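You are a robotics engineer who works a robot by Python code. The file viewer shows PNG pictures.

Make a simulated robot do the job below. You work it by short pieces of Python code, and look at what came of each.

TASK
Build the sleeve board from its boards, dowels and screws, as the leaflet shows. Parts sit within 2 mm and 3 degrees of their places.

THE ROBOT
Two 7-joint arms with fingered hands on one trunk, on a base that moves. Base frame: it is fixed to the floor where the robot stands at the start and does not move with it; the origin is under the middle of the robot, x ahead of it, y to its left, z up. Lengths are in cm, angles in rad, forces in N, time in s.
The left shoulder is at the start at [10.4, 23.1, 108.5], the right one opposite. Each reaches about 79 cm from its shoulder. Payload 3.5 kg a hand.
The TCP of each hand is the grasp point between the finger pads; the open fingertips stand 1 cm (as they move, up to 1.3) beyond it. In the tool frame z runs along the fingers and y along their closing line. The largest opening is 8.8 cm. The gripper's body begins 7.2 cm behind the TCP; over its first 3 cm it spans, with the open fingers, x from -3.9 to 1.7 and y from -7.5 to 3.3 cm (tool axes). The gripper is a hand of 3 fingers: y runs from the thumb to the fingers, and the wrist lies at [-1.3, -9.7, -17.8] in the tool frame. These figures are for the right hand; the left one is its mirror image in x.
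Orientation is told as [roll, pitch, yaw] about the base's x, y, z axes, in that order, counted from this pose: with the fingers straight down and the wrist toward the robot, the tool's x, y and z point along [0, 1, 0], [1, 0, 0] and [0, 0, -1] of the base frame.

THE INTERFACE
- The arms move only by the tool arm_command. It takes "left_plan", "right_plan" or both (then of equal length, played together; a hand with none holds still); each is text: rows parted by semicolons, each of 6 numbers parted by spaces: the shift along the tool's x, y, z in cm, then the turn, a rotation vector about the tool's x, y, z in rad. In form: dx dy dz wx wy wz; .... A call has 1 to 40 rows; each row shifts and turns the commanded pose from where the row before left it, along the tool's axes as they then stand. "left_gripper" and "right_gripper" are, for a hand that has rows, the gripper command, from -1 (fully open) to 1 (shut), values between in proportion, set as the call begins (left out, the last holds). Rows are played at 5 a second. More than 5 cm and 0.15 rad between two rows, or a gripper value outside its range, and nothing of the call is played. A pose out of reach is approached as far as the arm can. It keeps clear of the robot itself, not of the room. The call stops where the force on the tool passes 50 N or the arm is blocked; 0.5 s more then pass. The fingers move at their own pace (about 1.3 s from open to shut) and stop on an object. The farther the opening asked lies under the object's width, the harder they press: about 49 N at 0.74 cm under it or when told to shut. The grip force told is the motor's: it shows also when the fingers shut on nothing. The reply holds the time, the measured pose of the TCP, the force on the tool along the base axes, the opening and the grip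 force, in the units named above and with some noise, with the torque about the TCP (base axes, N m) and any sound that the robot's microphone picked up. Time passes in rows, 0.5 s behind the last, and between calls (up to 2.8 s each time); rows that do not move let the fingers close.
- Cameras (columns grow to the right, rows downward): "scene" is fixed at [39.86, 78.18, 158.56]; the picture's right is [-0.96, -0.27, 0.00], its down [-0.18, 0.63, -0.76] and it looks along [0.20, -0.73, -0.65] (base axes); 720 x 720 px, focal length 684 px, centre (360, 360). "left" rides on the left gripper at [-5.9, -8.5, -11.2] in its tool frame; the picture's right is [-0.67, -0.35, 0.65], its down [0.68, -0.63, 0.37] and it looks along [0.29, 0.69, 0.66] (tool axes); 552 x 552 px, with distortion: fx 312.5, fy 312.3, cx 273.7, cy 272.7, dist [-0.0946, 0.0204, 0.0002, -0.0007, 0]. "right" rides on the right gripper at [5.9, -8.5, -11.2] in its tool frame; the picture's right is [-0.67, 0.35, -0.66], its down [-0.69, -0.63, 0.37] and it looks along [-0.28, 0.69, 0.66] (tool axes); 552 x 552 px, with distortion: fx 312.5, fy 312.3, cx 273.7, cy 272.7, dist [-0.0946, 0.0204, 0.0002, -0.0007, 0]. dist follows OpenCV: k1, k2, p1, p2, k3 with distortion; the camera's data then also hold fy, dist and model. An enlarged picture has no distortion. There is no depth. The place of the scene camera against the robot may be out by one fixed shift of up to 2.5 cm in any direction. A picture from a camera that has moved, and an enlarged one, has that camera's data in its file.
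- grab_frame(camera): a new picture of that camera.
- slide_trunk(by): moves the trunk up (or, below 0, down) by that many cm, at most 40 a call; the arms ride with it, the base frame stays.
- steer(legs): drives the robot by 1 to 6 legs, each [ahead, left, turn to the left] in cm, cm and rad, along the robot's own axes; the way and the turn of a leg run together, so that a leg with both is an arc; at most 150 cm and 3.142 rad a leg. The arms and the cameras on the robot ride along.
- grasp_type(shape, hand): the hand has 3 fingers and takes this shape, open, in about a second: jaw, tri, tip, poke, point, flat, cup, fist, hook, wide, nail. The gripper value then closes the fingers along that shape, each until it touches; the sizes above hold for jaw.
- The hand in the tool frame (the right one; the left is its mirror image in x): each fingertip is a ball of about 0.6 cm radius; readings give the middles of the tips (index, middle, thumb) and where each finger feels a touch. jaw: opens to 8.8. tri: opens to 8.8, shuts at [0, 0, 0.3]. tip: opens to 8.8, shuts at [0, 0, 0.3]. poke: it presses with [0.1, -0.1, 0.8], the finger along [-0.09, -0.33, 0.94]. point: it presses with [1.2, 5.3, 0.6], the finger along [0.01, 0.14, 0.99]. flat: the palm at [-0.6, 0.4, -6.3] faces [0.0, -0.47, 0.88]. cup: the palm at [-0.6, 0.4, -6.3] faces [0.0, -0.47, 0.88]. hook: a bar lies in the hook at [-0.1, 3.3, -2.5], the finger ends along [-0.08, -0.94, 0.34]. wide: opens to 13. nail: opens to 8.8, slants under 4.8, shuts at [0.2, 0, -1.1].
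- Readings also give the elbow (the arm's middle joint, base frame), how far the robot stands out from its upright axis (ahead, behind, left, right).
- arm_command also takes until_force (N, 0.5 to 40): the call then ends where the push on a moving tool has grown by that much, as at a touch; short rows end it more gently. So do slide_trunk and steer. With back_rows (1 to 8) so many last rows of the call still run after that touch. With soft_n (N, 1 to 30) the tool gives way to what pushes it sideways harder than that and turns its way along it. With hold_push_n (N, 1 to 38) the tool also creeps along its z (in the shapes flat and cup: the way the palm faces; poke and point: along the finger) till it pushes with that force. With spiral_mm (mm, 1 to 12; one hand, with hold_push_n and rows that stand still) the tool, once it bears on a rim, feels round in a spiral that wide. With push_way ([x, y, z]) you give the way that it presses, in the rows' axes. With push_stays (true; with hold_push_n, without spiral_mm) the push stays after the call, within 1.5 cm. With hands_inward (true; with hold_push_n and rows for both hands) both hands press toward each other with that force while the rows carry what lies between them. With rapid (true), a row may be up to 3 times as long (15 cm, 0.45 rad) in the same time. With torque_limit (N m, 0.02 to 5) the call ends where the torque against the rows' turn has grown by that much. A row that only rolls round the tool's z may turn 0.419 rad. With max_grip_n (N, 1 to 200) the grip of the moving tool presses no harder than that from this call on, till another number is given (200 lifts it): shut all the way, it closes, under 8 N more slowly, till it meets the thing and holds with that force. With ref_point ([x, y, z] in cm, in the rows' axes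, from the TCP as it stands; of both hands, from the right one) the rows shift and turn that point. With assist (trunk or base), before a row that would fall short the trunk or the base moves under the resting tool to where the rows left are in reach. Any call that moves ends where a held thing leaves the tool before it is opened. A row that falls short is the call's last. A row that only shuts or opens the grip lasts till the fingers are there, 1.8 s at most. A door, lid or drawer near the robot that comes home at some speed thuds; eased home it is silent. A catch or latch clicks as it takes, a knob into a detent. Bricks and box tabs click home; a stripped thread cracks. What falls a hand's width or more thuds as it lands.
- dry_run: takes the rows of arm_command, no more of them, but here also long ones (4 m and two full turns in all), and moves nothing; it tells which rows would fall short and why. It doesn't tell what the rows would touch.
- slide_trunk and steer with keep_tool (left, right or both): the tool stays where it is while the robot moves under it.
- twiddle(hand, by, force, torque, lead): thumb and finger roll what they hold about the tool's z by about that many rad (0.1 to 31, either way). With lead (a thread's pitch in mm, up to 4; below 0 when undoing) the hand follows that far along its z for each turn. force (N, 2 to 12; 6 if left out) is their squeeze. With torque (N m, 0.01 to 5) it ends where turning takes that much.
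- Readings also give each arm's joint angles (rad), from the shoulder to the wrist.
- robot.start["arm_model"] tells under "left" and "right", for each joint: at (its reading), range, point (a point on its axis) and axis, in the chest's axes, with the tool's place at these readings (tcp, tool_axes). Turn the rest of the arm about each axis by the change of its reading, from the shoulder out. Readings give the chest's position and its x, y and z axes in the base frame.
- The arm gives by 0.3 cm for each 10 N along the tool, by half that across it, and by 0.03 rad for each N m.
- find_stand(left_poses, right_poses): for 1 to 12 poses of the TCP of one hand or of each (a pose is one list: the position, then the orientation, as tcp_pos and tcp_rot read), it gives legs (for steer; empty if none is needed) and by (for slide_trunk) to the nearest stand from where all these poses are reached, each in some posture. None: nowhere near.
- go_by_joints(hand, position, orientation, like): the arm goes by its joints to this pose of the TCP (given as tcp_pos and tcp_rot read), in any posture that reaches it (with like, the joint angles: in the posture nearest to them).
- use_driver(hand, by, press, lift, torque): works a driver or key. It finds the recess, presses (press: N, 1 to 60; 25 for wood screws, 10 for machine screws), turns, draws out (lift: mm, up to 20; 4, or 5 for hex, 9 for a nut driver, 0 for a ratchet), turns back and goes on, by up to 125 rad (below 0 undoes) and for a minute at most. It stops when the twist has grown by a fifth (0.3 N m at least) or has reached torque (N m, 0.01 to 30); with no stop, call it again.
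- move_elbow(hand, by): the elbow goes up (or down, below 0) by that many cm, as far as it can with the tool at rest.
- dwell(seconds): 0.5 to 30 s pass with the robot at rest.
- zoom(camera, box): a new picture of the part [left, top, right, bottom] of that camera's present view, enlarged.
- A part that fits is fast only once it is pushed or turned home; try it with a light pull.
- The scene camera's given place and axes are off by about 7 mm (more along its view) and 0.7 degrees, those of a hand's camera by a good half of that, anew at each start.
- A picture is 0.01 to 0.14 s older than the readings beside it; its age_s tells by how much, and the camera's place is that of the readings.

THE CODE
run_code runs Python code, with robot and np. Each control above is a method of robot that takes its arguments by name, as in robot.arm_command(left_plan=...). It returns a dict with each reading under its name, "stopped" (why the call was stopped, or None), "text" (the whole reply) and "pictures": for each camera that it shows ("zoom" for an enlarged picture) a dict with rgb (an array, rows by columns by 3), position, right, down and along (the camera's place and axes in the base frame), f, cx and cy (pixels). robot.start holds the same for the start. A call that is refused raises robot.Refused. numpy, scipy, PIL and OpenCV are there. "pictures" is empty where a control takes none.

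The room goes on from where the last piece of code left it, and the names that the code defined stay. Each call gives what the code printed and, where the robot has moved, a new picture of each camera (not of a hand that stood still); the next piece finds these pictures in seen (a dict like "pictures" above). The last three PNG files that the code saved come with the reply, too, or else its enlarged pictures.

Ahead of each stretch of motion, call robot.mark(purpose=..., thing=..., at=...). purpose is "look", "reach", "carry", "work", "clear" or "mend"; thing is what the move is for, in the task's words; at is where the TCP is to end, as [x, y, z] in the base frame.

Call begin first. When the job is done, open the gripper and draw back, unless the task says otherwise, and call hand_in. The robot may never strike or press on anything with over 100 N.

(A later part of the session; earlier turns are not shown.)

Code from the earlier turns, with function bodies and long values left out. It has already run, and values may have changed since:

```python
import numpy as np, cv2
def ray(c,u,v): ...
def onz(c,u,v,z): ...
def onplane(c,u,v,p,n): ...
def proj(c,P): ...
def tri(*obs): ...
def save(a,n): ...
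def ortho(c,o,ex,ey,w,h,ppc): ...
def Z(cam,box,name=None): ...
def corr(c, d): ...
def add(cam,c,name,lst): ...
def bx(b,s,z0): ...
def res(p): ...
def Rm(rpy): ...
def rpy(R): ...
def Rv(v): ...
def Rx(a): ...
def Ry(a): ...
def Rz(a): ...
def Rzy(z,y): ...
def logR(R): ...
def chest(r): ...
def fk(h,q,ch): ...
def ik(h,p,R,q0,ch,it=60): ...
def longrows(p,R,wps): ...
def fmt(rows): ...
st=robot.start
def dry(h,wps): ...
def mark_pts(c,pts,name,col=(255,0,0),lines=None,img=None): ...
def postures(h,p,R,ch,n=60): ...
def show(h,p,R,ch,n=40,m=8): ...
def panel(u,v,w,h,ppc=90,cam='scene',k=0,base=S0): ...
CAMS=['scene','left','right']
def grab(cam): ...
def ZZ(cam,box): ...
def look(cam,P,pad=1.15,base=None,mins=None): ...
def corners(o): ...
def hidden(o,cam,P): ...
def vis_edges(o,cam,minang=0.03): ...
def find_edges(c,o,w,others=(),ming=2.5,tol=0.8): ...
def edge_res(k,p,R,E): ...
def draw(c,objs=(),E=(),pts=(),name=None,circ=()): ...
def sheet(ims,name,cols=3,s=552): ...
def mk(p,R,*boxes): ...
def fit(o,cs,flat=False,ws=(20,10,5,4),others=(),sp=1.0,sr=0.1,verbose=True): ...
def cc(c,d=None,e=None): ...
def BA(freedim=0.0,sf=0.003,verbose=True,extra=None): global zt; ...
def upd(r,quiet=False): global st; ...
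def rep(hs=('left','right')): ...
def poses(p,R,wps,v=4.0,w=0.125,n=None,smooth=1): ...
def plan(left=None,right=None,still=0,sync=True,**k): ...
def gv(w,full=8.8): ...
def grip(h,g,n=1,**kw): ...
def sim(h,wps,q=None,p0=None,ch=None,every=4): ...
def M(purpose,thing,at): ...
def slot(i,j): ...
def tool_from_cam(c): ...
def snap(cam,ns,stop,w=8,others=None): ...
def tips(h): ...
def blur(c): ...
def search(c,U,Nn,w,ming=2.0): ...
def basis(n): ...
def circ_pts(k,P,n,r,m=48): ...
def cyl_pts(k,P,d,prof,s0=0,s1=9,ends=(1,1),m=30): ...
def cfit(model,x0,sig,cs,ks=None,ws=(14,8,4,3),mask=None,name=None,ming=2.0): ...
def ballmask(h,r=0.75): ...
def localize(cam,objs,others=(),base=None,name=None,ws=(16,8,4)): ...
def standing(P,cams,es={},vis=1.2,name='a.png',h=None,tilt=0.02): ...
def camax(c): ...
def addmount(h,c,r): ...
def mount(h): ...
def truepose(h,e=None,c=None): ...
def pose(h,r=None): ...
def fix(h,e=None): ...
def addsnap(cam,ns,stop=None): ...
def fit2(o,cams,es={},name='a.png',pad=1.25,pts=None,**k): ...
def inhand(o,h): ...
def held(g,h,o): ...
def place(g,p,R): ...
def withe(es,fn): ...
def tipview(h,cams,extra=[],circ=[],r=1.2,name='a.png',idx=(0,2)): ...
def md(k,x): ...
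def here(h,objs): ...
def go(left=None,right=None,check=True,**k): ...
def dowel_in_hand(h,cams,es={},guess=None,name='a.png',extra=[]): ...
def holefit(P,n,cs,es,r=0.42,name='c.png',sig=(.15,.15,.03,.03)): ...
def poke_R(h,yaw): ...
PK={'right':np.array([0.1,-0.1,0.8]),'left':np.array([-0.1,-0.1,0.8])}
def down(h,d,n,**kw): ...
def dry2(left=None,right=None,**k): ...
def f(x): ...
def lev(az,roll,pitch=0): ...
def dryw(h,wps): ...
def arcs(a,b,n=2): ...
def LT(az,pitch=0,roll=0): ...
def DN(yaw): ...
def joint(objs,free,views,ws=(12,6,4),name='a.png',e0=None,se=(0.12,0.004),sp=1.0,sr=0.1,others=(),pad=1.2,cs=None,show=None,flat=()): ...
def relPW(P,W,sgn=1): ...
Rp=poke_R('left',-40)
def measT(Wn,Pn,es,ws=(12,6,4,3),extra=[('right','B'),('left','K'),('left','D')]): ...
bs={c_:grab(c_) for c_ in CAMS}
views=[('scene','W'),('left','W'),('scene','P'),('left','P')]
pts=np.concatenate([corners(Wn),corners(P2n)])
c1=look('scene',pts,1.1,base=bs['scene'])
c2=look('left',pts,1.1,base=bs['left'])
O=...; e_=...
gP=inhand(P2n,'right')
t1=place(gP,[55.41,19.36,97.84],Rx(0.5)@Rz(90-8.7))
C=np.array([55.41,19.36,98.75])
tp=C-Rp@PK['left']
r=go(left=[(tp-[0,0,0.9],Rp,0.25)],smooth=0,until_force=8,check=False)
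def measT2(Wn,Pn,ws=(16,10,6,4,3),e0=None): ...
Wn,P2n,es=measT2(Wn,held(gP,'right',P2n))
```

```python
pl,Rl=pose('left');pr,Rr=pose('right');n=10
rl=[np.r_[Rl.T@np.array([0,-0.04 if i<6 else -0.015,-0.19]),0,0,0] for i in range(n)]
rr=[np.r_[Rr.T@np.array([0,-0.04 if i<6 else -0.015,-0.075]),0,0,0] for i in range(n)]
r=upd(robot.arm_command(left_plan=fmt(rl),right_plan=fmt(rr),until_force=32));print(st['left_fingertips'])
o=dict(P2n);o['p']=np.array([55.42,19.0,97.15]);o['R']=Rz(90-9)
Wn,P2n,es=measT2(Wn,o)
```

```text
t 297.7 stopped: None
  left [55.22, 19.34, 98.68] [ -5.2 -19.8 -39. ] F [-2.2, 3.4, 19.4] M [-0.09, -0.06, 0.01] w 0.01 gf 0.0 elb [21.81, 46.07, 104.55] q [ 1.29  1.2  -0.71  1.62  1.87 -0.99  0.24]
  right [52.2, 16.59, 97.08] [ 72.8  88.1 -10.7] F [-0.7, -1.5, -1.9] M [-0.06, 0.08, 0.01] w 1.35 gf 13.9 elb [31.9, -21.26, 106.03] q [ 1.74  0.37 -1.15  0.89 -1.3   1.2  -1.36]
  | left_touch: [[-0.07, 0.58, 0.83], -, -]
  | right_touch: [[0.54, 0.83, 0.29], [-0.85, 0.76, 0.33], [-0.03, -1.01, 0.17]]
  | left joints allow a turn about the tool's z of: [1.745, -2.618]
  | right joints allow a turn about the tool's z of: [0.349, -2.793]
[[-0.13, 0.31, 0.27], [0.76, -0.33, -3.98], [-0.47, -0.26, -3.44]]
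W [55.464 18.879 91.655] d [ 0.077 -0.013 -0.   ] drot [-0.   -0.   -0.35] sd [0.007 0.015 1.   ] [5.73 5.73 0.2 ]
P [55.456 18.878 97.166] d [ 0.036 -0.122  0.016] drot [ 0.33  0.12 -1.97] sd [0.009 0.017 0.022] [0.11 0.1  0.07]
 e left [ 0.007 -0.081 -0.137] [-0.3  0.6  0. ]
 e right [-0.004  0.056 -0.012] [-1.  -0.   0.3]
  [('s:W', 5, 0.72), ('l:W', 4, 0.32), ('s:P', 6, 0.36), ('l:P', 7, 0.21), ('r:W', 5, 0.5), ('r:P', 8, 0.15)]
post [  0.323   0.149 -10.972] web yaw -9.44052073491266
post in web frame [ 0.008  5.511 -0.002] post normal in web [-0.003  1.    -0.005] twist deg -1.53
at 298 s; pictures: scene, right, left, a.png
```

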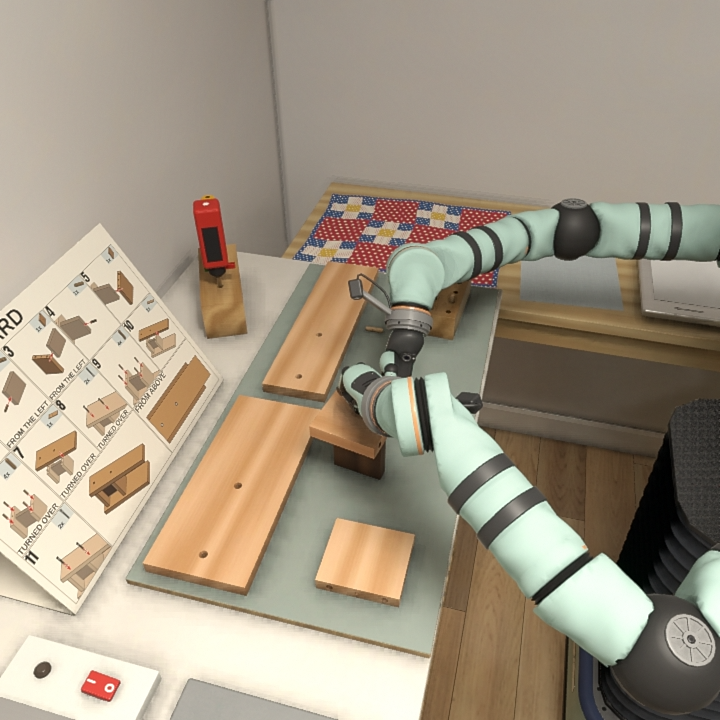

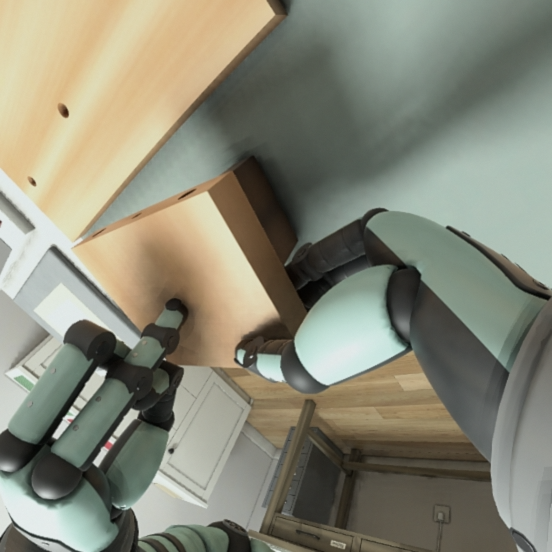

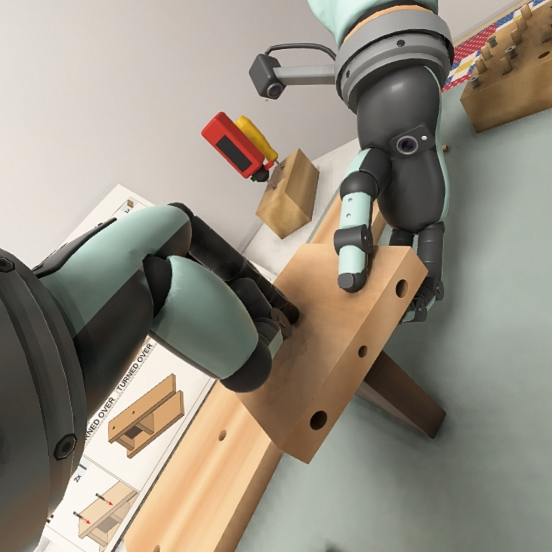

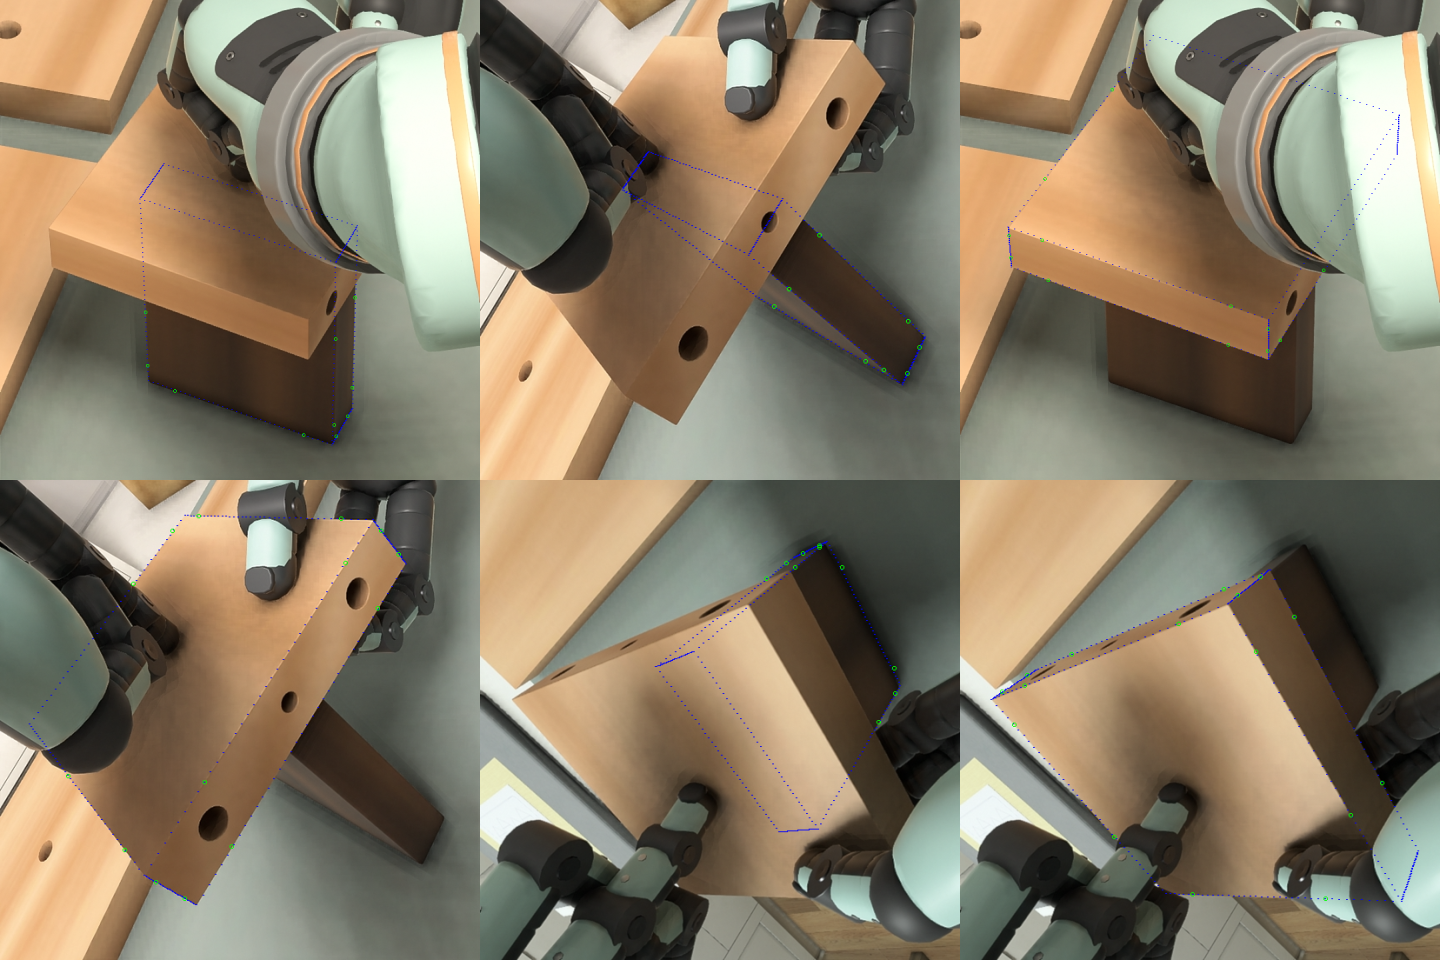

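```python
def turn_about(h,c,deg,dz=0,n=3,**kw):
    p,R=pose(h);Q=Rz(deg);c=np.array(c,float);P=c+Q@(p-c)+[0,0,dz]
    PS=[(p+(P-p)*(i+1)/n,Rz(deg*(i+1)/n)@R) for i in range(n)]
    return upd(robot.arm_command(**{h+'_plan':fmt(longrows(p,R,PS))},**kw))
r=turn_about('right',P2n['p'],2.2,dz=-0.06)
Wn,P2n,es=measT2(Wn,P2n,ws=(10,6,4,3),e0={'left':es['left']})
```

```text
t 299.1 stopped: None
  left [55.24, 19.32, 98.64] [ -5.2 -19.9 -39. ] F [-2.2, 1.8, 20.6] M [-0.14, -0.09, 0.0] w 0.01 gf 0.1 elb [21.81, 46.07, 104.55] q [ 1.29  1.19 -0.71  1.62  1.87 -0.98  0.24]
  right [52.5, 16.42, 97.04] [ 70.   88.2 -11.7] F [-2.4, -1.5, -0.4] M [-0.02, 0.05, 0.02] w 1.35 gf 14.4 elb [31.54, -20.34, 106.08] q [ 1.75  0.35 -1.15  0.83 -1.29  1.26 -1.44]
  | left_touch: [[-0.03, 0.67, 0.76], -, -]
  | right_touch: [[0.52, 0.81, 0.29], [-0.95, 0.68, 0.31], [-0.01, -0.97, 0.27]]
  | right joints allow a turn about the tool's z of: [0.175, -2.618]
W [55.568 18.832 91.655] d [ 0.104 -0.046 -0.   ] drot [-0.   0.  -0.3] sd [0.008 0.015 1.   ] [5.73 5.73 0.21]
P [55.556 18.829 97.166] d [ 0.1   -0.049 -0.   ] drot [-0.08  0.03 -0.05] sd [0.009 0.017 0.022] [0.11 0.1  0.07]
 e left [ 0.006 -0.075 -0.179] [-0.5  0.5 -0.4]
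 e right [ 0.019  0.029 -0.001] [-1.7  0.5  0.9]
  [('s:W', 5, 0.79), ('l:W', 4, 0.31), ('s:P', 6, 0.34), ('l:P', 7, 0.22), ('r:W', 5, 0.57), ('r:P', 8, 0.12)]
post [  0.239   0.17  -11.018] web yaw -9.736055296868198
post in web frame [ 0.011  5.511 -0.005] post normal in web [-0.003  1.    -0.004] twist deg -1.28
at 300 s; pictures: scene, a.png
```

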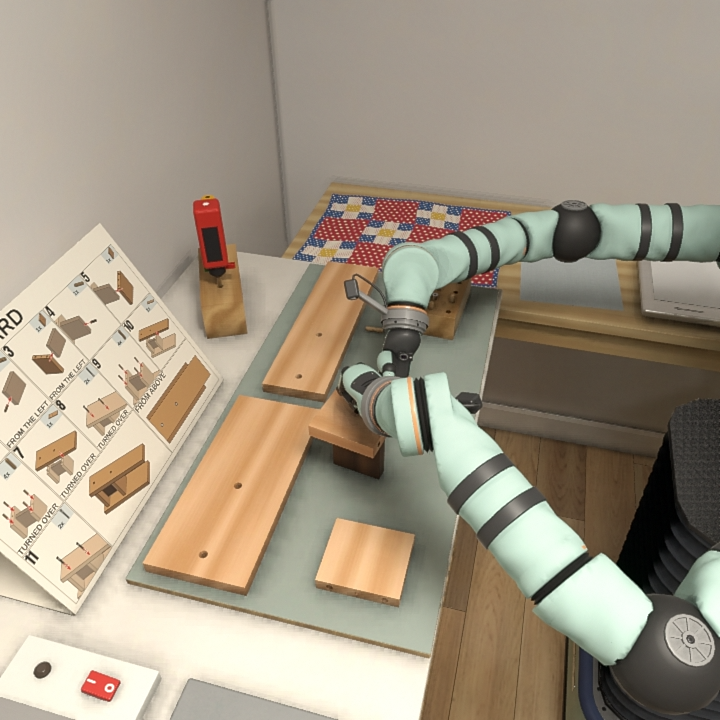

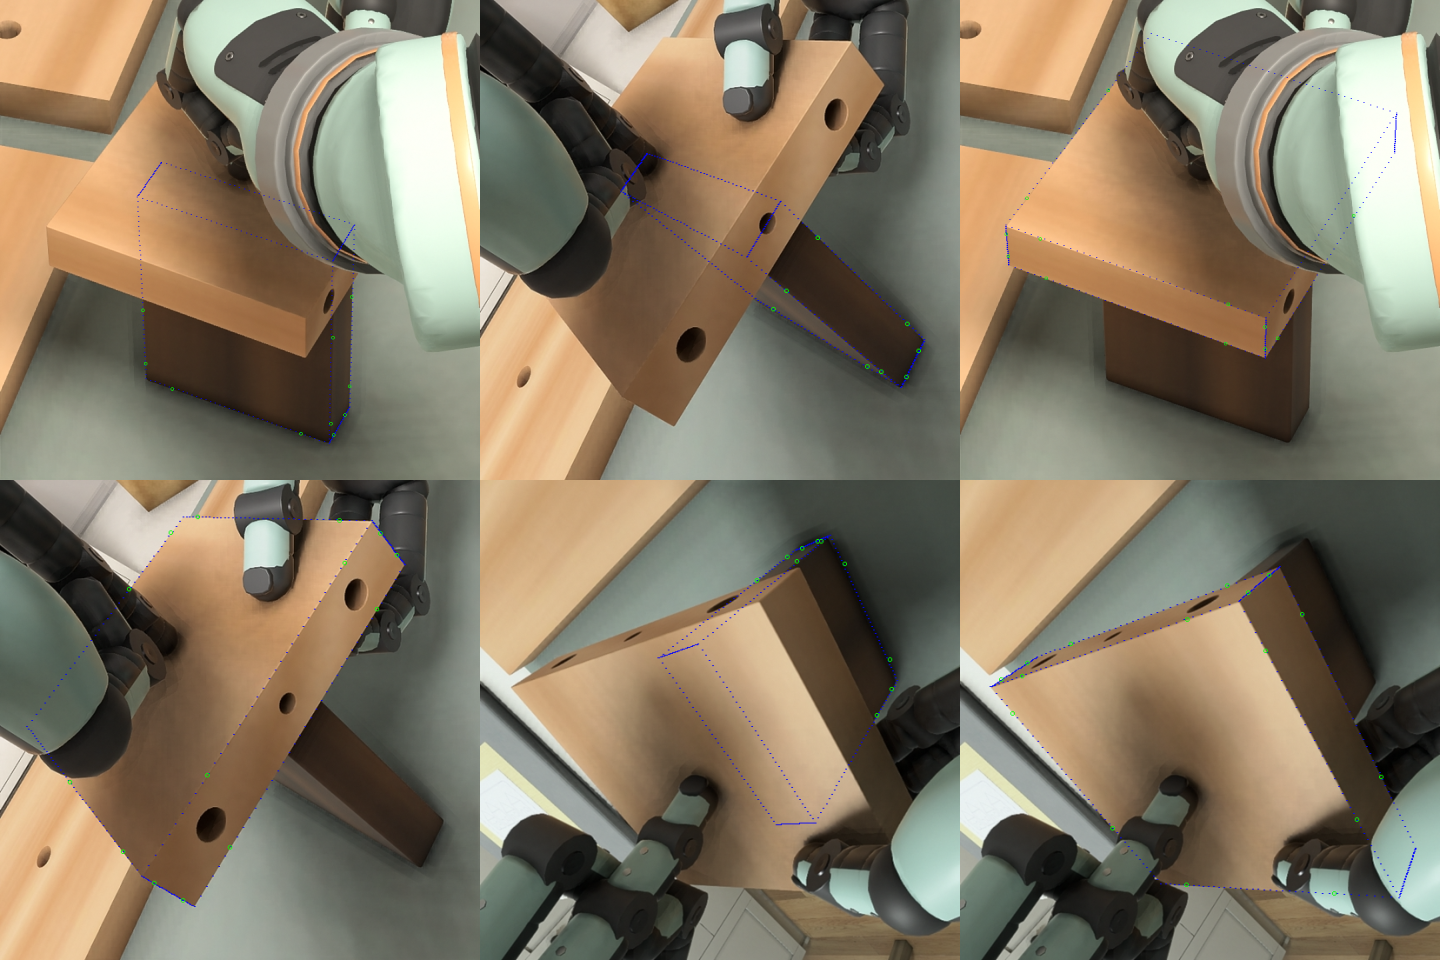

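```python
pl,Rl=pose('left');pr,Rr=pose('right');n=3
rl=[np.r_[Rl.T@np.array([-0.24,0.25,0])/n,0,0,0] for i in range(n)]
rr=[np.r_[Rr.T@np.array([0.0,-0.28,0])/n,Rr.T@np.array([0,0,np.radians(1.5)/n])] for i in range(n)]
r=upd(robot.arm_command(left_plan=fmt(rl),right_plan=fmt(rr)))
Wn,P2n,es=measT2(Wn,P2n,ws=(10,6,4,3))
```

```text
t 300.7 stopped: None
  left [55.15, 19.52, 98.61] [ -5.4 -19.9 -39.1] F [-2.8, -2.0, 21.0] M [-0.17, -0.15, -0.03] w 0.01 gf 0.1 elb [21.59, 46.38, 105.14] q [ 1.28  1.2  -0.7   1.62  1.87 -0.98  0.23]
  right [52.46, 16.32, 96.99] [83.3 88.2  3.4] F [1.1, 2.2, 1.2] M [-0.03, 0.03, -0.03] w 1.35 gf 14.2 elb [31.91, -19.72, 105.89] q [ 1.76  0.33 -1.15  0.77 -1.27  1.3  -1.52]
  | left_touch: [[0.01, 0.84, 0.89], -, -]
  | right_touch: [[0.54, 0.81, 0.3], [-0.89, 0.77, 0.4], [0.02, -1.08, 0.19]]
  | left joints allow a turn about the tool's z of: [1.745, -2.618]
  | right joints allow a turn about the tool's z of: [0.175, -2.618]
W [55.552 18.795 91.655] d [-0.016 -0.037  0.   ] drot [ 0.   -0.    4.38] sd [0.007 0.016 1.   ] [5.73 5.73 0.2 ]
P [55.538 18.844 97.165] d [-0.018  0.015 -0.001] drot [-0.25 -0.11  5.69] sd [0.009 0.017 0.021] [0.11 0.1  0.08]
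 e left [ 0.001  0.002 -0.153] [-0.6  0.8  0.4]
 e right [ 0.077  0.023 -0.002] [-1.6 -0.5  1.8]
  [('s:W', 5, 0.44), ('l:W', 4, 0.27), ('s:P', 6, 0.56), ('l:P', 7, 0.3), ('r:W', 5, 0.63), ('r:P', 8, 0.26)]
post [-0.004  0.046 -5.326] web yaw -5.352601151570939
post in web frame [0.018 5.51  0.048] post normal in web [-0.001  1.     0.   ] twist deg 0.03
at 301 s; pictures: scene, right, a.png
```

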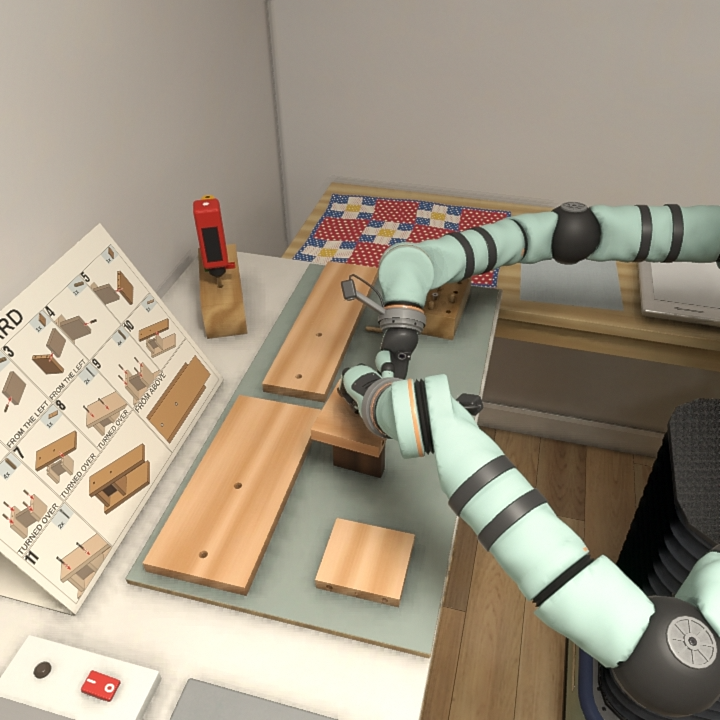

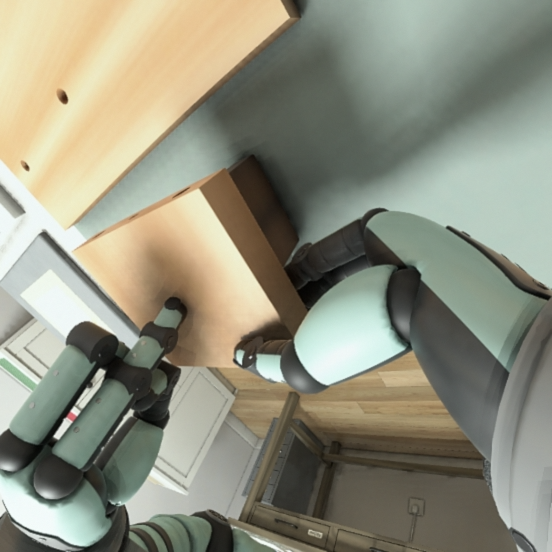

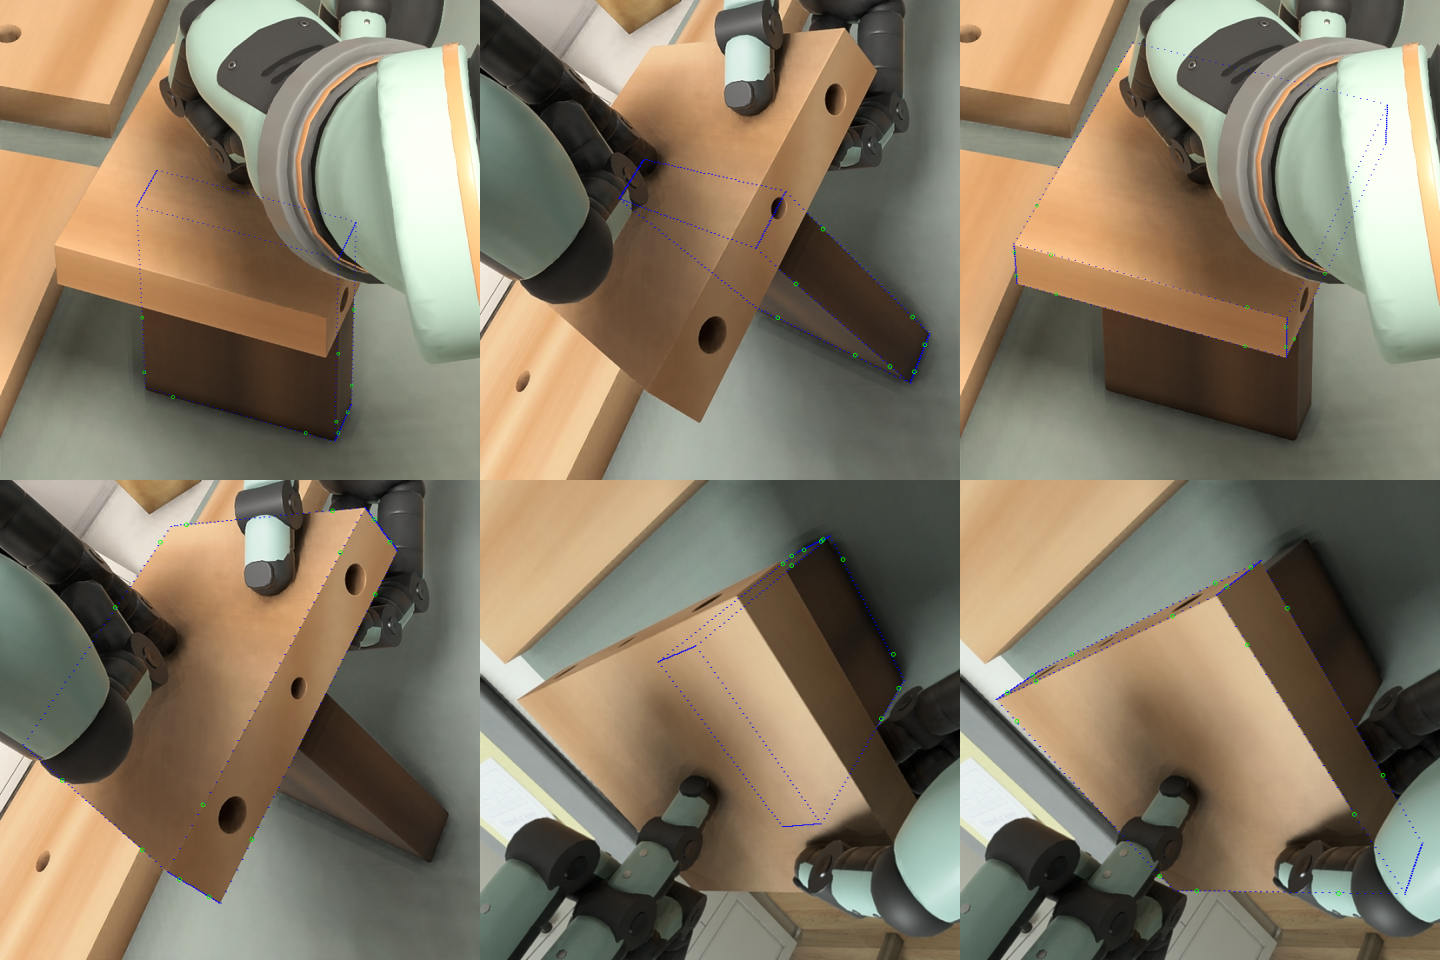

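```python
pl,Rl=pose('left');n=7
rl=[np.r_[Rl.T@np.array([-0.02,0.0,-0.2]),0,0,0] for i in range(n)]
r=upd(robot.arm_command(left_plan=fmt(rl),until_force=19));print(st['left_fingertips'])
Wn,P2n,es=measT2(Wn,P2n,ws=(10,6,4,3))
```

```text
t 302.7 stopped: stopped in row 7 (left hand): the force on the tool changed by as much as was asked; the commanded pose now lies on the row's line, as far along as the tool got
  left [55.39, 19.54, 98.67] [ -5.5 -20.5 -39. ] F [2.4, -0.2, 5.9] M [-0.01, -0.03, 0.01] w 0.01 gf 0.1 elb [21.27, 46.45, 104.62] q [ 1.28  1.2  -0.7   1.63  1.87 -0.97  0.23]
  right [52.57, 16.31, 96.85] [82.  88.3  2.1] F [-2.0, -0.7, 0.9] M [0.0, 0.02, 0.01] w 1.31 gf 13.4 elb [31.85, -19.64, 106.24] q [ 1.76  0.33 -1.15  0.78 -1.28  1.3  -1.51]
  | left_touch: [[-0.22, 0.0, 0.73], -, -]
  | right_touch: [[0.64, 0.71, 0.27], [-0.92, 0.64, 0.31], [0.0, -1.18, 0.31]]
  | left joints allow a turn about the tool's z of: [1.571, -2.618]
  | stopped in row 7 (left hand): the force on the tool changed by as much as was asked; the commanded pose now lies on the row's line, as far along as the tool got
[[-0.17, -0.21, 0.17], [0.76, -0.33, -3.98], [-0.5, -0.33, -3.37]]
W [55.565 18.912 91.655] d [ 0.013  0.117 -0.   ] drot [-0.    0.    1.64] sd [0.007 0.016 1.   ] [5.73 5.73 0.18]
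P [55.545 18.977 97.081] d [ 0.007  0.133 -0.084] drot [-0.13 -0.1   2.65] sd [0.01  0.018 0.021] [0.11 0.1  0.08]
 e left [ 0.032 -0.038  0.012] [-0.5 -0.8 -0.1]
 e right [-0.038  0.122 -0.04 ] [-2.3  0.2  1.4]
  [('s:W', 5, 0.41), ('l:W', 4, 0.3), ('s:P', 5, 0.45), ('l:P', 7, 0.21), ('r:W', 5, 0.52), ('r:P', 8, 0.14)]
post [-0.135 -0.055 -2.68 ] web yaw -3.71123896796658
post in web frame [0.024 5.426 0.063] post normal in web [0.001 1.    0.002] twist deg 1.03
at 303 s; pictures: scene, a.png
```

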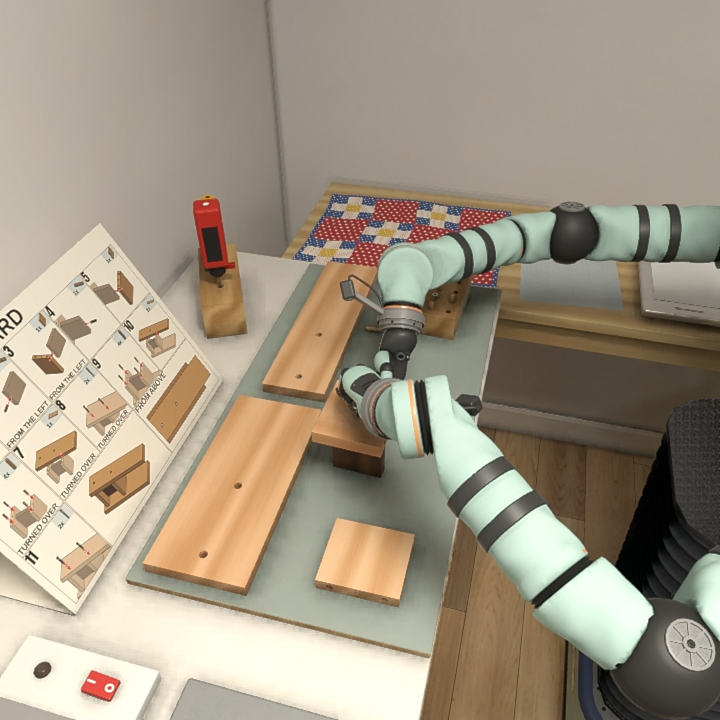

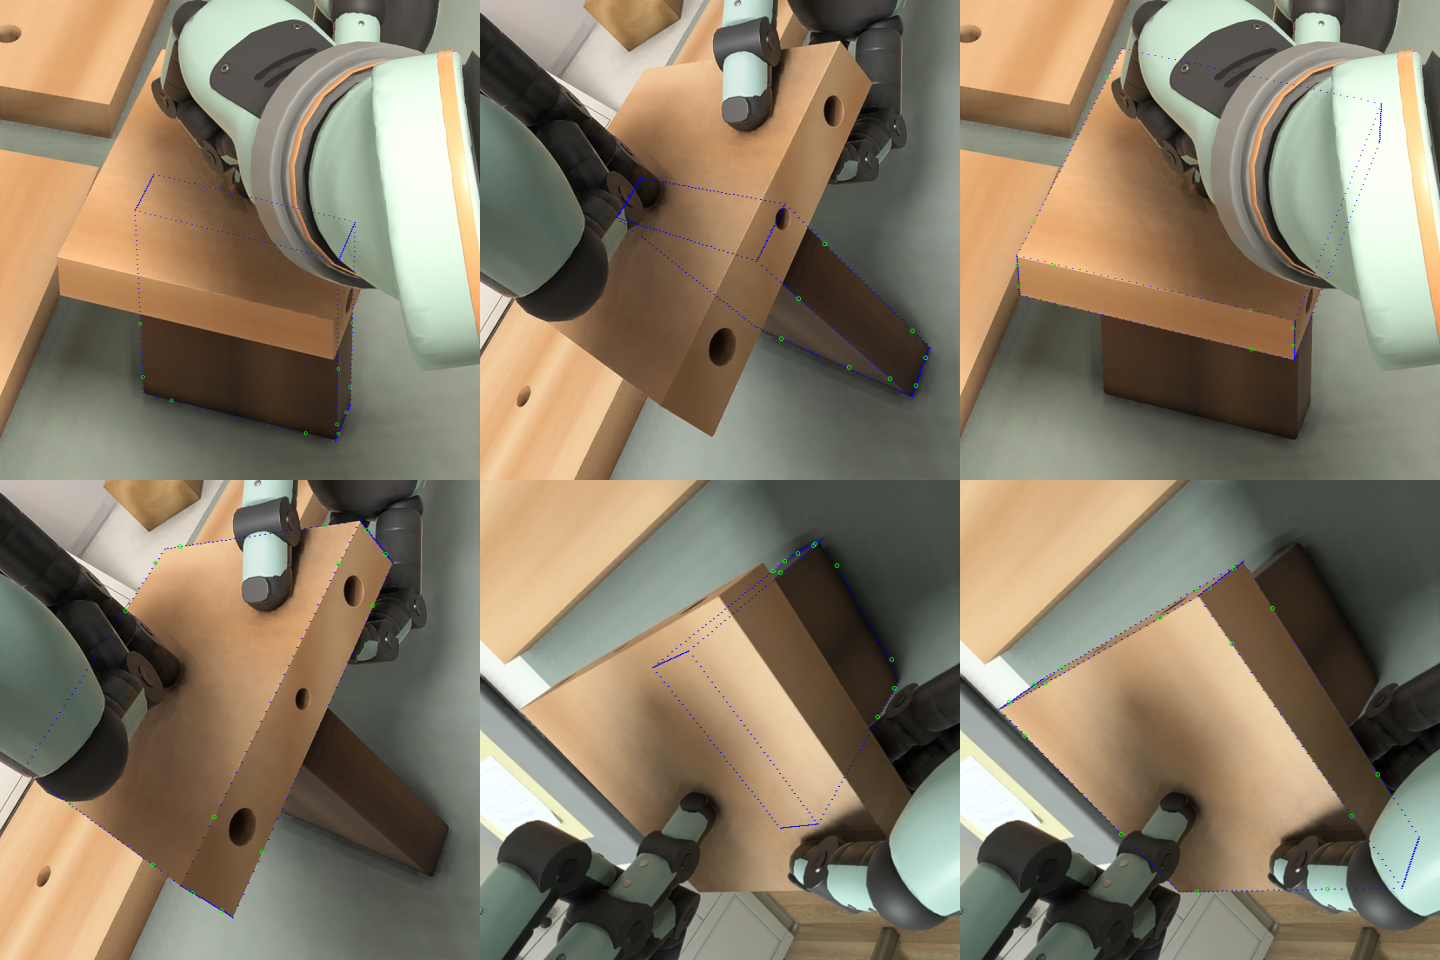

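```python
fix('right',es['right']);gP=inhand(P2n,'right');print(gP)
ch=chest(st)
# T frame = post frame (u,v,n); web along -n, width along v
def Tpose(az,roll): return Rz(az)@Rx(roll)
def leftgrip(c,RT,kind,depth=7.4):
    u,v,n=RT.T;P=np.array(c)-n*(0.9+depth)
    y={'w+':v,'w-':-v,'t+':u,'t-':-u}[kind];return P,Rzy(n,y)
pr,Rr=pose('right');pl,Rl=pose('left')
for c,az,roll in [([46,2,106],50,90),([46,0,106],65,90),([48,-2,106],80,90),([46,0,106],65,110),([48,-2,104],80,110)]:
    RT=Tpose(az,roll);tr=place(gP,c,RT)
    wr=[(pr+[0,-1,5],Rr),tr]
    print(c,az,roll,'-n',-RT[:,2].round(2),dry2(right=wr)[:140].replace('\n',' '))
    for kind in ('w+','w-','t+','t-'):
        P,Q=leftgrip(c,RT,kind);wl=[(pl+[0,4,5],Rl),(P-Q[:,2]*7,Q),(P,Q)]
        print('    ',kind,np.degrees(np.linalg.norm(logR(Rl.T@Q))).round(),dry2(left=wl)[:110].replace('\n',' '))
```

```text
est right [52.604 16.378 96.9  ] [84.45 88.34  4.41] read [52.57, 16.31, 96.85]
(array([ 3.35 , -0.09 ,  2.051]), array([[ 0.219, -0.975,  0.028],
       [ 0.006, -0.028, -1.   ],
       [ 0.976,  0.219, -0.   ]]))
[46, 2, 106] 50 90 -n [-0.77  0.64 -0.  ] every row is in reach right fingertips at the last pose, as now bent (base frame): [[43.5, 0.9, 108.2], [43.2, 0.8, 109.6], [45.2, -0.8, 108
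     w+ 70.0 every row is in reach left fingertips at the last pose, as now bent (base frame): [[39.7, 7.0, 105.5], [37.2, 
     w- 176.0 left hand would fall short: row 21, 22, 23, 24, 25, 26, 27, 28, 29 (row 21: joint 7 at its end (1 is at the sh
     t+ 106.0 left hand would fall short: row 14, 15, 16, 17, 18 (row 14: joint 4 at its end (1 is at the shoulder); short b
     t- 112.0 every row is in reach left fingertips at the last pose, as now bent (base frame): [[39.9, 7.3, 105.4], [36.8, 
[46, 0, 106] 65 90 -n [-0.91  0.42 -0.  ] every row is in reach right fingertips at the last pose, as now bent (base frame): [[43.8, -1.6, 108.2], [43.6, -1.9, 109.7], [46.0, -2.9, 1
     w+ 72.0 left hand would fall short: row 10, 11, 12, 13 (row 10: joint 4 at its end (1 is at the shoulder); short by 1.
     w- 175.0 left hand would fall short: row 23, 24, 25, 26 (row 23: joint 4 at its end (1 is at the shoulder); short by 0.
     t+ 114.0 left hand would fall short: row 13, 14, 15, 16, 17, 18, 19 (row 13: joint 4 at its end (1 is at the shoulder);
     t- 106.0 left hand would fall short: row 15, 16, 17 (row 15: joint 4 at its end (1 is at the shoulder); short by 1.1 cm
[48, -2, 106] 80 90 -n [-0.98  0.17 -0.  ] every row is in reach right fingertips at the last pose, as now bent (base frame): [[46.3, -4.1, 108.2], [46.1, -4.4, 109.7], [48.7, -4.8, 1
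     w+ 77.0 left hand would fall short: row 10, 11, 12, 13, 14 (row 10: joint 4 at its end (1 is at the shoulder); short b
     w- 167.0 every row is in reach left fingertips at the last pose, as now bent (base frame): [[40.1, -0.4, 105.6], [35.8,
     t+ 124.0 left hand would fall short: row 13, 14, 15, 16, 17, 18, 19, 20 (row 13: joint 4 at its end (1 is at the should
     t- 101.0 left hand would fall short: row 13, 14, 15, 16 (row 13: joint 4 at its end (1 is at the shoulder); short by 0.
[46, 0, 106] 65 110 -n [-0.85  0.4   0.34] every row is in reach right fingertips at the last pose, as now bent (base frame): [[44.6, -2.0, 108.5], [44.8, -2.4, 109.9], [46.8, -3.3, 1
     w+ 53.0 left hand would fall short: row 8, 9, 10 (row 8: joint 4 at its end (1 is at the shoulder); short by 1.3 cm an
     w- 172.0 every row is in reach left fingertips at the last pose, as now bent (base frame): [[39.3, 3.3, 108.4], [35.4, 
     t+ 108.0 left hand would fall short: row 13, 14, 15, 16, 17, 18 (row 13: joint 4 at its end (1 is at the shoulder); sho
     t- 94.0 every row is in reach left fingertips at the last pose, as now bent (base frame): [[39.2, 3.2, 108.2], [36.0, 
[48, -2, 104] 80 110 -n [-0.93  0.16  0.34] every row is in reach right fingertips at the last pose, as now bent (base frame): [[47.1, -4.2, 106.5], [47.4, -4.6, 107.9], [49.6, -4.9, 1
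     w+ 59.0 left hand would fall short: row 9, 10, 11 (row 9: joint 4 at its end (1 is at the shoulder); short by 3.3 cm a
     w- 162.0 every row is in reach left fingertips at the last pose, as now bent (base frame): [[40.6, -0.5, 106.4], [36.7,
     t+ 119.0 left hand would fall short: row 19, 20 (row 19: the arm would meet the robot's body; short by 1.6 cm and 0.105
     t- 87.0 every row is in reach left fingertips at the last pose, as now bent (base frame): [[40.5, -0.6, 106.1], [37.0,
at 303 s; pictures: scene
```

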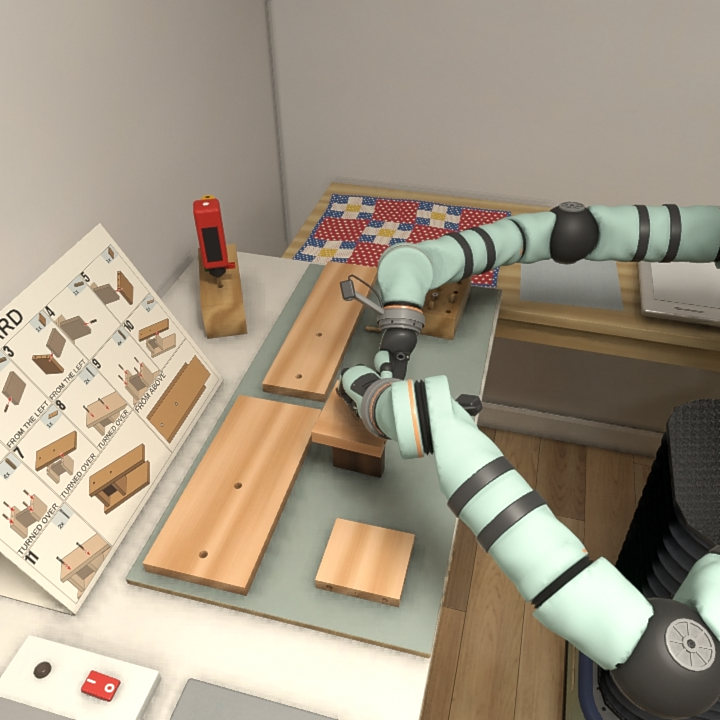

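```python
cH=np.array([50,0,104.]);RT=Tpose(45,112);tr=place(gP,cH,RT);P,Q=leftgrip(cH,RT,'w+')
wr=[(pr+[0,-1,5],Rr),tr];wl=[(pl+[-2,4,5],Rl),(P-Q[:,2]*6,Q),(P,Q),(P+[2,6,1],Q),([53,13,101],DN(15)),([53,13,96.4],DN(15))]
print(dry2(right=wr)[:140]);print(dry2(left=wl)[:140]);sim('right',wr,every=5);sim('left',wl,every=4)
M('clear','post',pl+[-2,4,5])
r=go(left=[(pl+[0,0.3,2],Rl),(pl+[-2,4.5,6],Rl)],quiet=True)
r=upd(robot.grasp_type(shape='jaw',hand='left'),True)
M('carry','web with its post (turn it over)',tr[0])
r=go(right=[(pr+[0,0,1.5],Rr,0.7)],still=3);print(st['right_mean force'])
```

```text
every row is in reach
right fingertips at the last pose, as now bent (base frame): [[48.1, -1.5, 106.5], [48.1, -2.0, 107.9], [49.7, -3.4, 1
every row is in reach
left fingertips at the last pose, as now bent (base frame): [[52.9, 12.9, 95.7], [52.5, 13.7, 99.9], [52.8, 12.5, 99.3
0 [ 52.5  15.6 101.1] q [ 1.81  0.37 -1.14  0.78 -1.27  1.36 -1.5 ] elb [ 32. -20. 108.] wr [ 54.  -2. 111.] err 0.000
5 [ 51.5  10.3 103.3] q [ 1.62  0.53 -0.98  1.01 -1.05  1.36 -1.16] elb [ 32. -27. 104.] wr [ 54.  -9. 107.] err 0.000
10 [ 50.3   4.9 104.7] q [ 1.35  0.67 -0.8   1.32 -0.78  1.12 -0.7 ] elb [ 29. -33.  98.] wr [ 51. -15. 103.] err 0.000
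15 [ 49.2  -0.4 106.1] q [ 1.1   0.79 -0.64  1.66 -0.47  0.71 -0.22] elb [ 24. -39.  94.] wr [ 45. -19. 101.] err 0.000
17 [ 48.7  -2.6 106.7] q [ 1.01  0.83 -0.59  1.79 -0.33  0.5  -0.03] elb [ 23. -41.  93.] wr [ 42. -21. 101.] err 0.000
0 [ 54.   22.  101.9] q [ 1.29  1.28 -0.65  1.63  1.99 -1.03  0.2 ] elb [ 20.  47. 106.] wr [ 44.  34. 115.] err 0.000
4 [ 46.9  16.4 106.6] q [ 1.    1.43 -0.47  2.1   1.42 -0.46  0.52] elb [ 14.  51. 106.] wr [ 34.  31. 112.] err 0.000
8 [ 42.4   7.6 108.3] q [ 0.77  0.87 -0.27  2.33  0.57 -0.58  0.86] elb [17. 44. 90.] wr [ 29.  23. 106.] err 0.000
12 [ 47.4  11.6 107.2] q [ 0.83  0.99 -0.27  2.21  0.7  -0.66  0.94] elb [18. 46. 94.] wr [ 32.  25. 108.] err 0.000
16 [ 49.5  12.1 104.9] q [ 1.11  0.94 -0.4   2.18  0.98 -1.44  1.38] elb [23. 43. 97.] wr [ 33.  20. 113.] err 0.000
20 [ 51.5  12.6 102.6] q [ 1.41  0.86 -0.6   1.92  1.4  -2.03  1.78] elb [ 28.  38. 103.] wr [ 38.  15. 117.] err 0.000
24 [53.  13.  96.4] q [ 1.49  0.76 -0.76  1.66  1.59 -2.24  2.  ] elb [ 30.  35. 103.] wr [ 43.  12. 114.] err 0.000
rows 8
t 309.5 stopped: None
  right [52.31, 16.42, 98.31] [77.7 88.4 -2.3] F [-0.1, 0.0, -2.4] M [-0.04, 0.03, 0.02] w 1.23 gf 14.2 elb [31.74, -20.15, 106.81] q [ 1.77  0.36 -1.15  0.82 -1.28  1.3  -1.47]
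  | right_touch: [[0.58, 0.71, 0.32], [-0.85, 0.73, 0.31], [0.11, -1.0, 0.32]]
  | right joints allow a turn about the tool's z of: [0.175, -2.618]
[0.02, 0.23, -1.74]
at 309 s; pictures: scene, right, left
```

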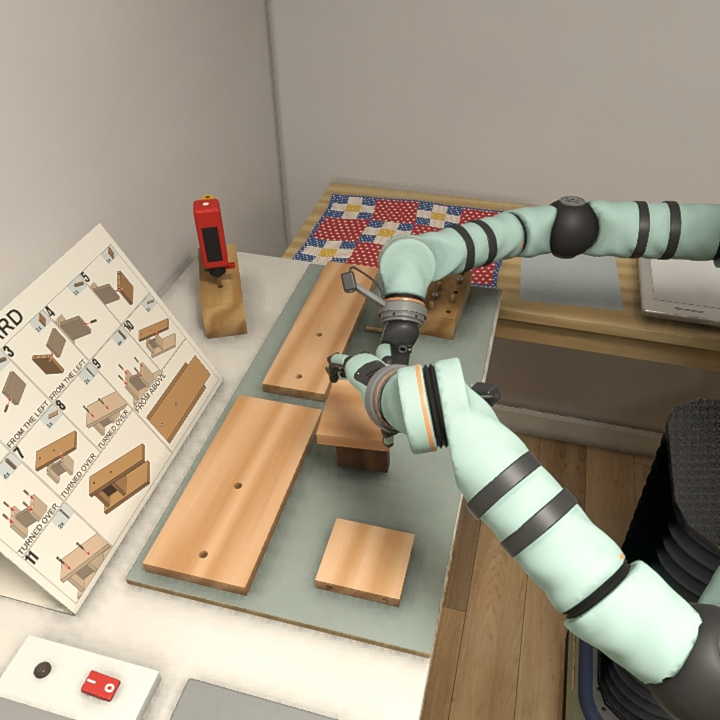

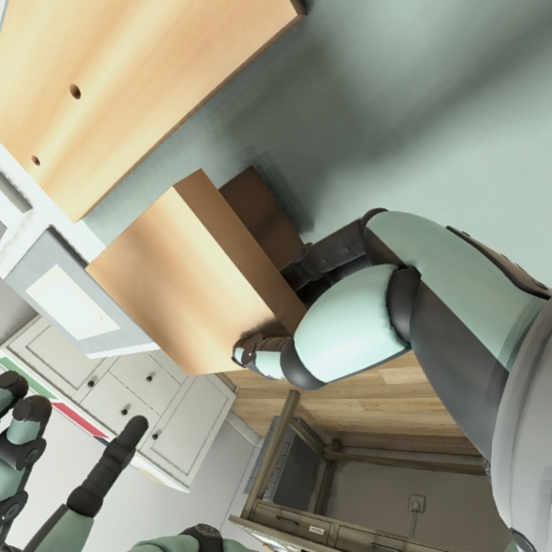

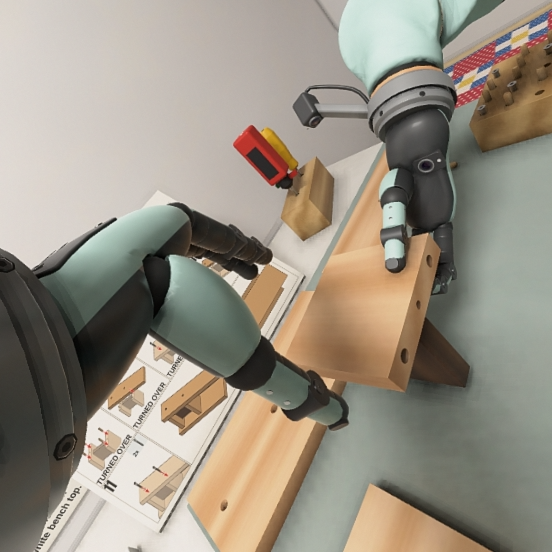

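```python
pr,Rr=pose('right');pl,Rl=pose('left')
for cH,az,pit,roll in [([50,0,103],45,30,112),([50,0,103],35,30,105),([51,1,102],35,30,115)]:
    RT=Rz(az)@Ry(pit)@Rx(roll);tr=place(gP,cH,RT);P,Q=leftgrip(cH,RT,'w+')
    wr=[(pr+[0,-2,3],Rr),tr];wl=[(P-Q[:,2]*7,Q),(P,Q),(P+[1,6,1],Q),([53,13,101],DN(15)),([53,13,96.4],DN(15))]
    print(-RT[:,2].round(2),P,dry2(right=wr)[:100].split('\n')[0],'|',dry2(left=wl)[:100].split('\n')[0]);sim('right',wr,every=50);sim('left',wl,every=6)
```

```text
[-0.52  0.79  0.32] [ 45.658   6.541 105.693] every row is in reach | every row is in reach
0 [ 52.3  14.3 101.4] q [ 1.8   0.43 -1.14  0.87 -1.27  1.35 -1.45] elb [ 32. -22. 108.] wr [ 54.  -4. 111.] err 0.000
18 [ 49.9  -1.4 106.7] q [ 1.51  1.11 -1.03  1.79 -0.61  0.4   0.88] elb [ 25. -43. 107.] wr [ 43. -20. 110.] err 0.000
0 [ 51.6  22.5 105.2] q [ 1.23  1.38 -0.58  1.73  2.04 -0.96  0.25] elb [ 18.  49. 107.] wr [ 41.  35. 117.] err 0.000
6 [ 43.1  13.2 107.7] q [ 0.66  1.05 -0.14  2.33  0.73 -0.58  1.33] elb [14. 48. 93.] wr [ 29.  28. 107.] err 0.000
12 [ 47.7  12.6 105.8] q [ 0.8   0.97 -0.25  2.23  0.73 -0.82  1.43] elb [17. 46. 93.] wr [ 32.  25. 107.] err 0.000
18 [ 50.9  12.8 102.9] q [ 1.36  0.98 -0.61  2.01  1.34 -1.78  1.82] elb [ 26.  41. 103.] wr [ 36.  18. 116.] err 0.000
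23 [53.  13.  96.4] q [ 1.56  0.82 -0.88  1.67  1.62 -2.14  2.  ] elb [ 30.  35. 106.] wr [ 43.  12. 114.] err 0.000
[-0.45  0.87  0.22] [ 46.281   7.183 104.86 ] every row is in reach | every row is in reach
0 [ 52.3  14.3 101.4] q [ 1.8   0.43 -1.13  0.87 -1.27  1.35 -1.45] elb [ 32. -22. 108.] wr [ 54.  -3. 111.] err 0.000
18 [ 49.5  -1.  106.8] q [ 1.72  1.18 -1.28  1.91 -0.71  0.14  1.14] elb [ 25. -43. 112.] wr [ 40. -18. 111.] err 0.000
0 [ 51.8  22.7 105. ] q [ 1.22  1.37 -0.57  1.71  2.07 -0.97  0.2 ] elb [ 18.  49. 107.] wr [ 41.  36. 117.] err 0.000
6 [ 44.5  14.8 106.2] q [ 0.61  1.08 -0.16  2.18  1.1  -0.27  0.8 ] elb [13. 49. 93.] wr [ 32.  31. 104.] err 0.000
12 [ 48.   13.2 105.3] q [ 0.68  0.8  -0.12  2.13  0.96 -0.58  0.94] elb [16. 43. 88.] wr [ 34.  28. 104.] err 0.000
18 [ 50.8  13.1 102.9] q [ 1.16  0.87 -0.37  2.06  1.22 -1.7   1.64] elb [25. 41. 97.] wr [ 36.  20. 114.] err 0.000
24 [53.  13.  96.4] q [ 1.49  0.75 -0.75  1.66  1.59 -2.27  2.  ] elb [ 30.  34. 103.] wr [ 43.  12. 114.] err 0.000
[-0.35  0.86  0.37] [ 48.122   8.168 105.038] every row is in reach | every row is in reach
0 [ 52.3  14.3 101.3] q [ 1.79  0.43 -1.13  0.87 -1.27  1.35 -1.45] elb [ 32. -22. 108.] wr [ 54.  -4. 111.] err 0.000
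19 [ 50.7  -0.4 105.6] q [ 1.67  1.14 -1.28  1.91 -0.48 -0.03  1.07] elb [ 25. -42. 111.] wr [ 40. -17. 109.] err 0.000
0 [ 52.   22.6 105.2] q [ 1.24  1.36 -0.57  1.69  2.09 -0.99  0.2 ] elb [ 18.  49. 107.] wr [ 42.  36. 117.] err 0.000
6 [ 45.9  14.5 107.5] q [ 0.87  1.38 -0.5   2.09  1.76  0.02  0.26] elb [ 14.  51. 103.] wr [ 35.  31. 106.] err 0.000
12 [ 49.9  13.9 105.1] q [ 1.75  1.52 -1.53  2.07  2.48  0.3  -0.34] elb [ 17.  49. 114.] wr [ 36.  29. 108.] err 0.000
18 [ 51.8  13.4 102.6] q [ 2.59  1.02 -2.54  1.69  2.83 -0.09  0.15] elb [ 21.  35. 128.] wr [ 44.  24. 115.] err 0.285
23 [53.  13.  96.4] q [ 2.64  0.66 -2.54  1.66  1.99 -0.75  1.72] elb [ 23.  24. 130.] wr [ 43.  12. 114.] err 0.000
at 309 s; pictures: scene
```

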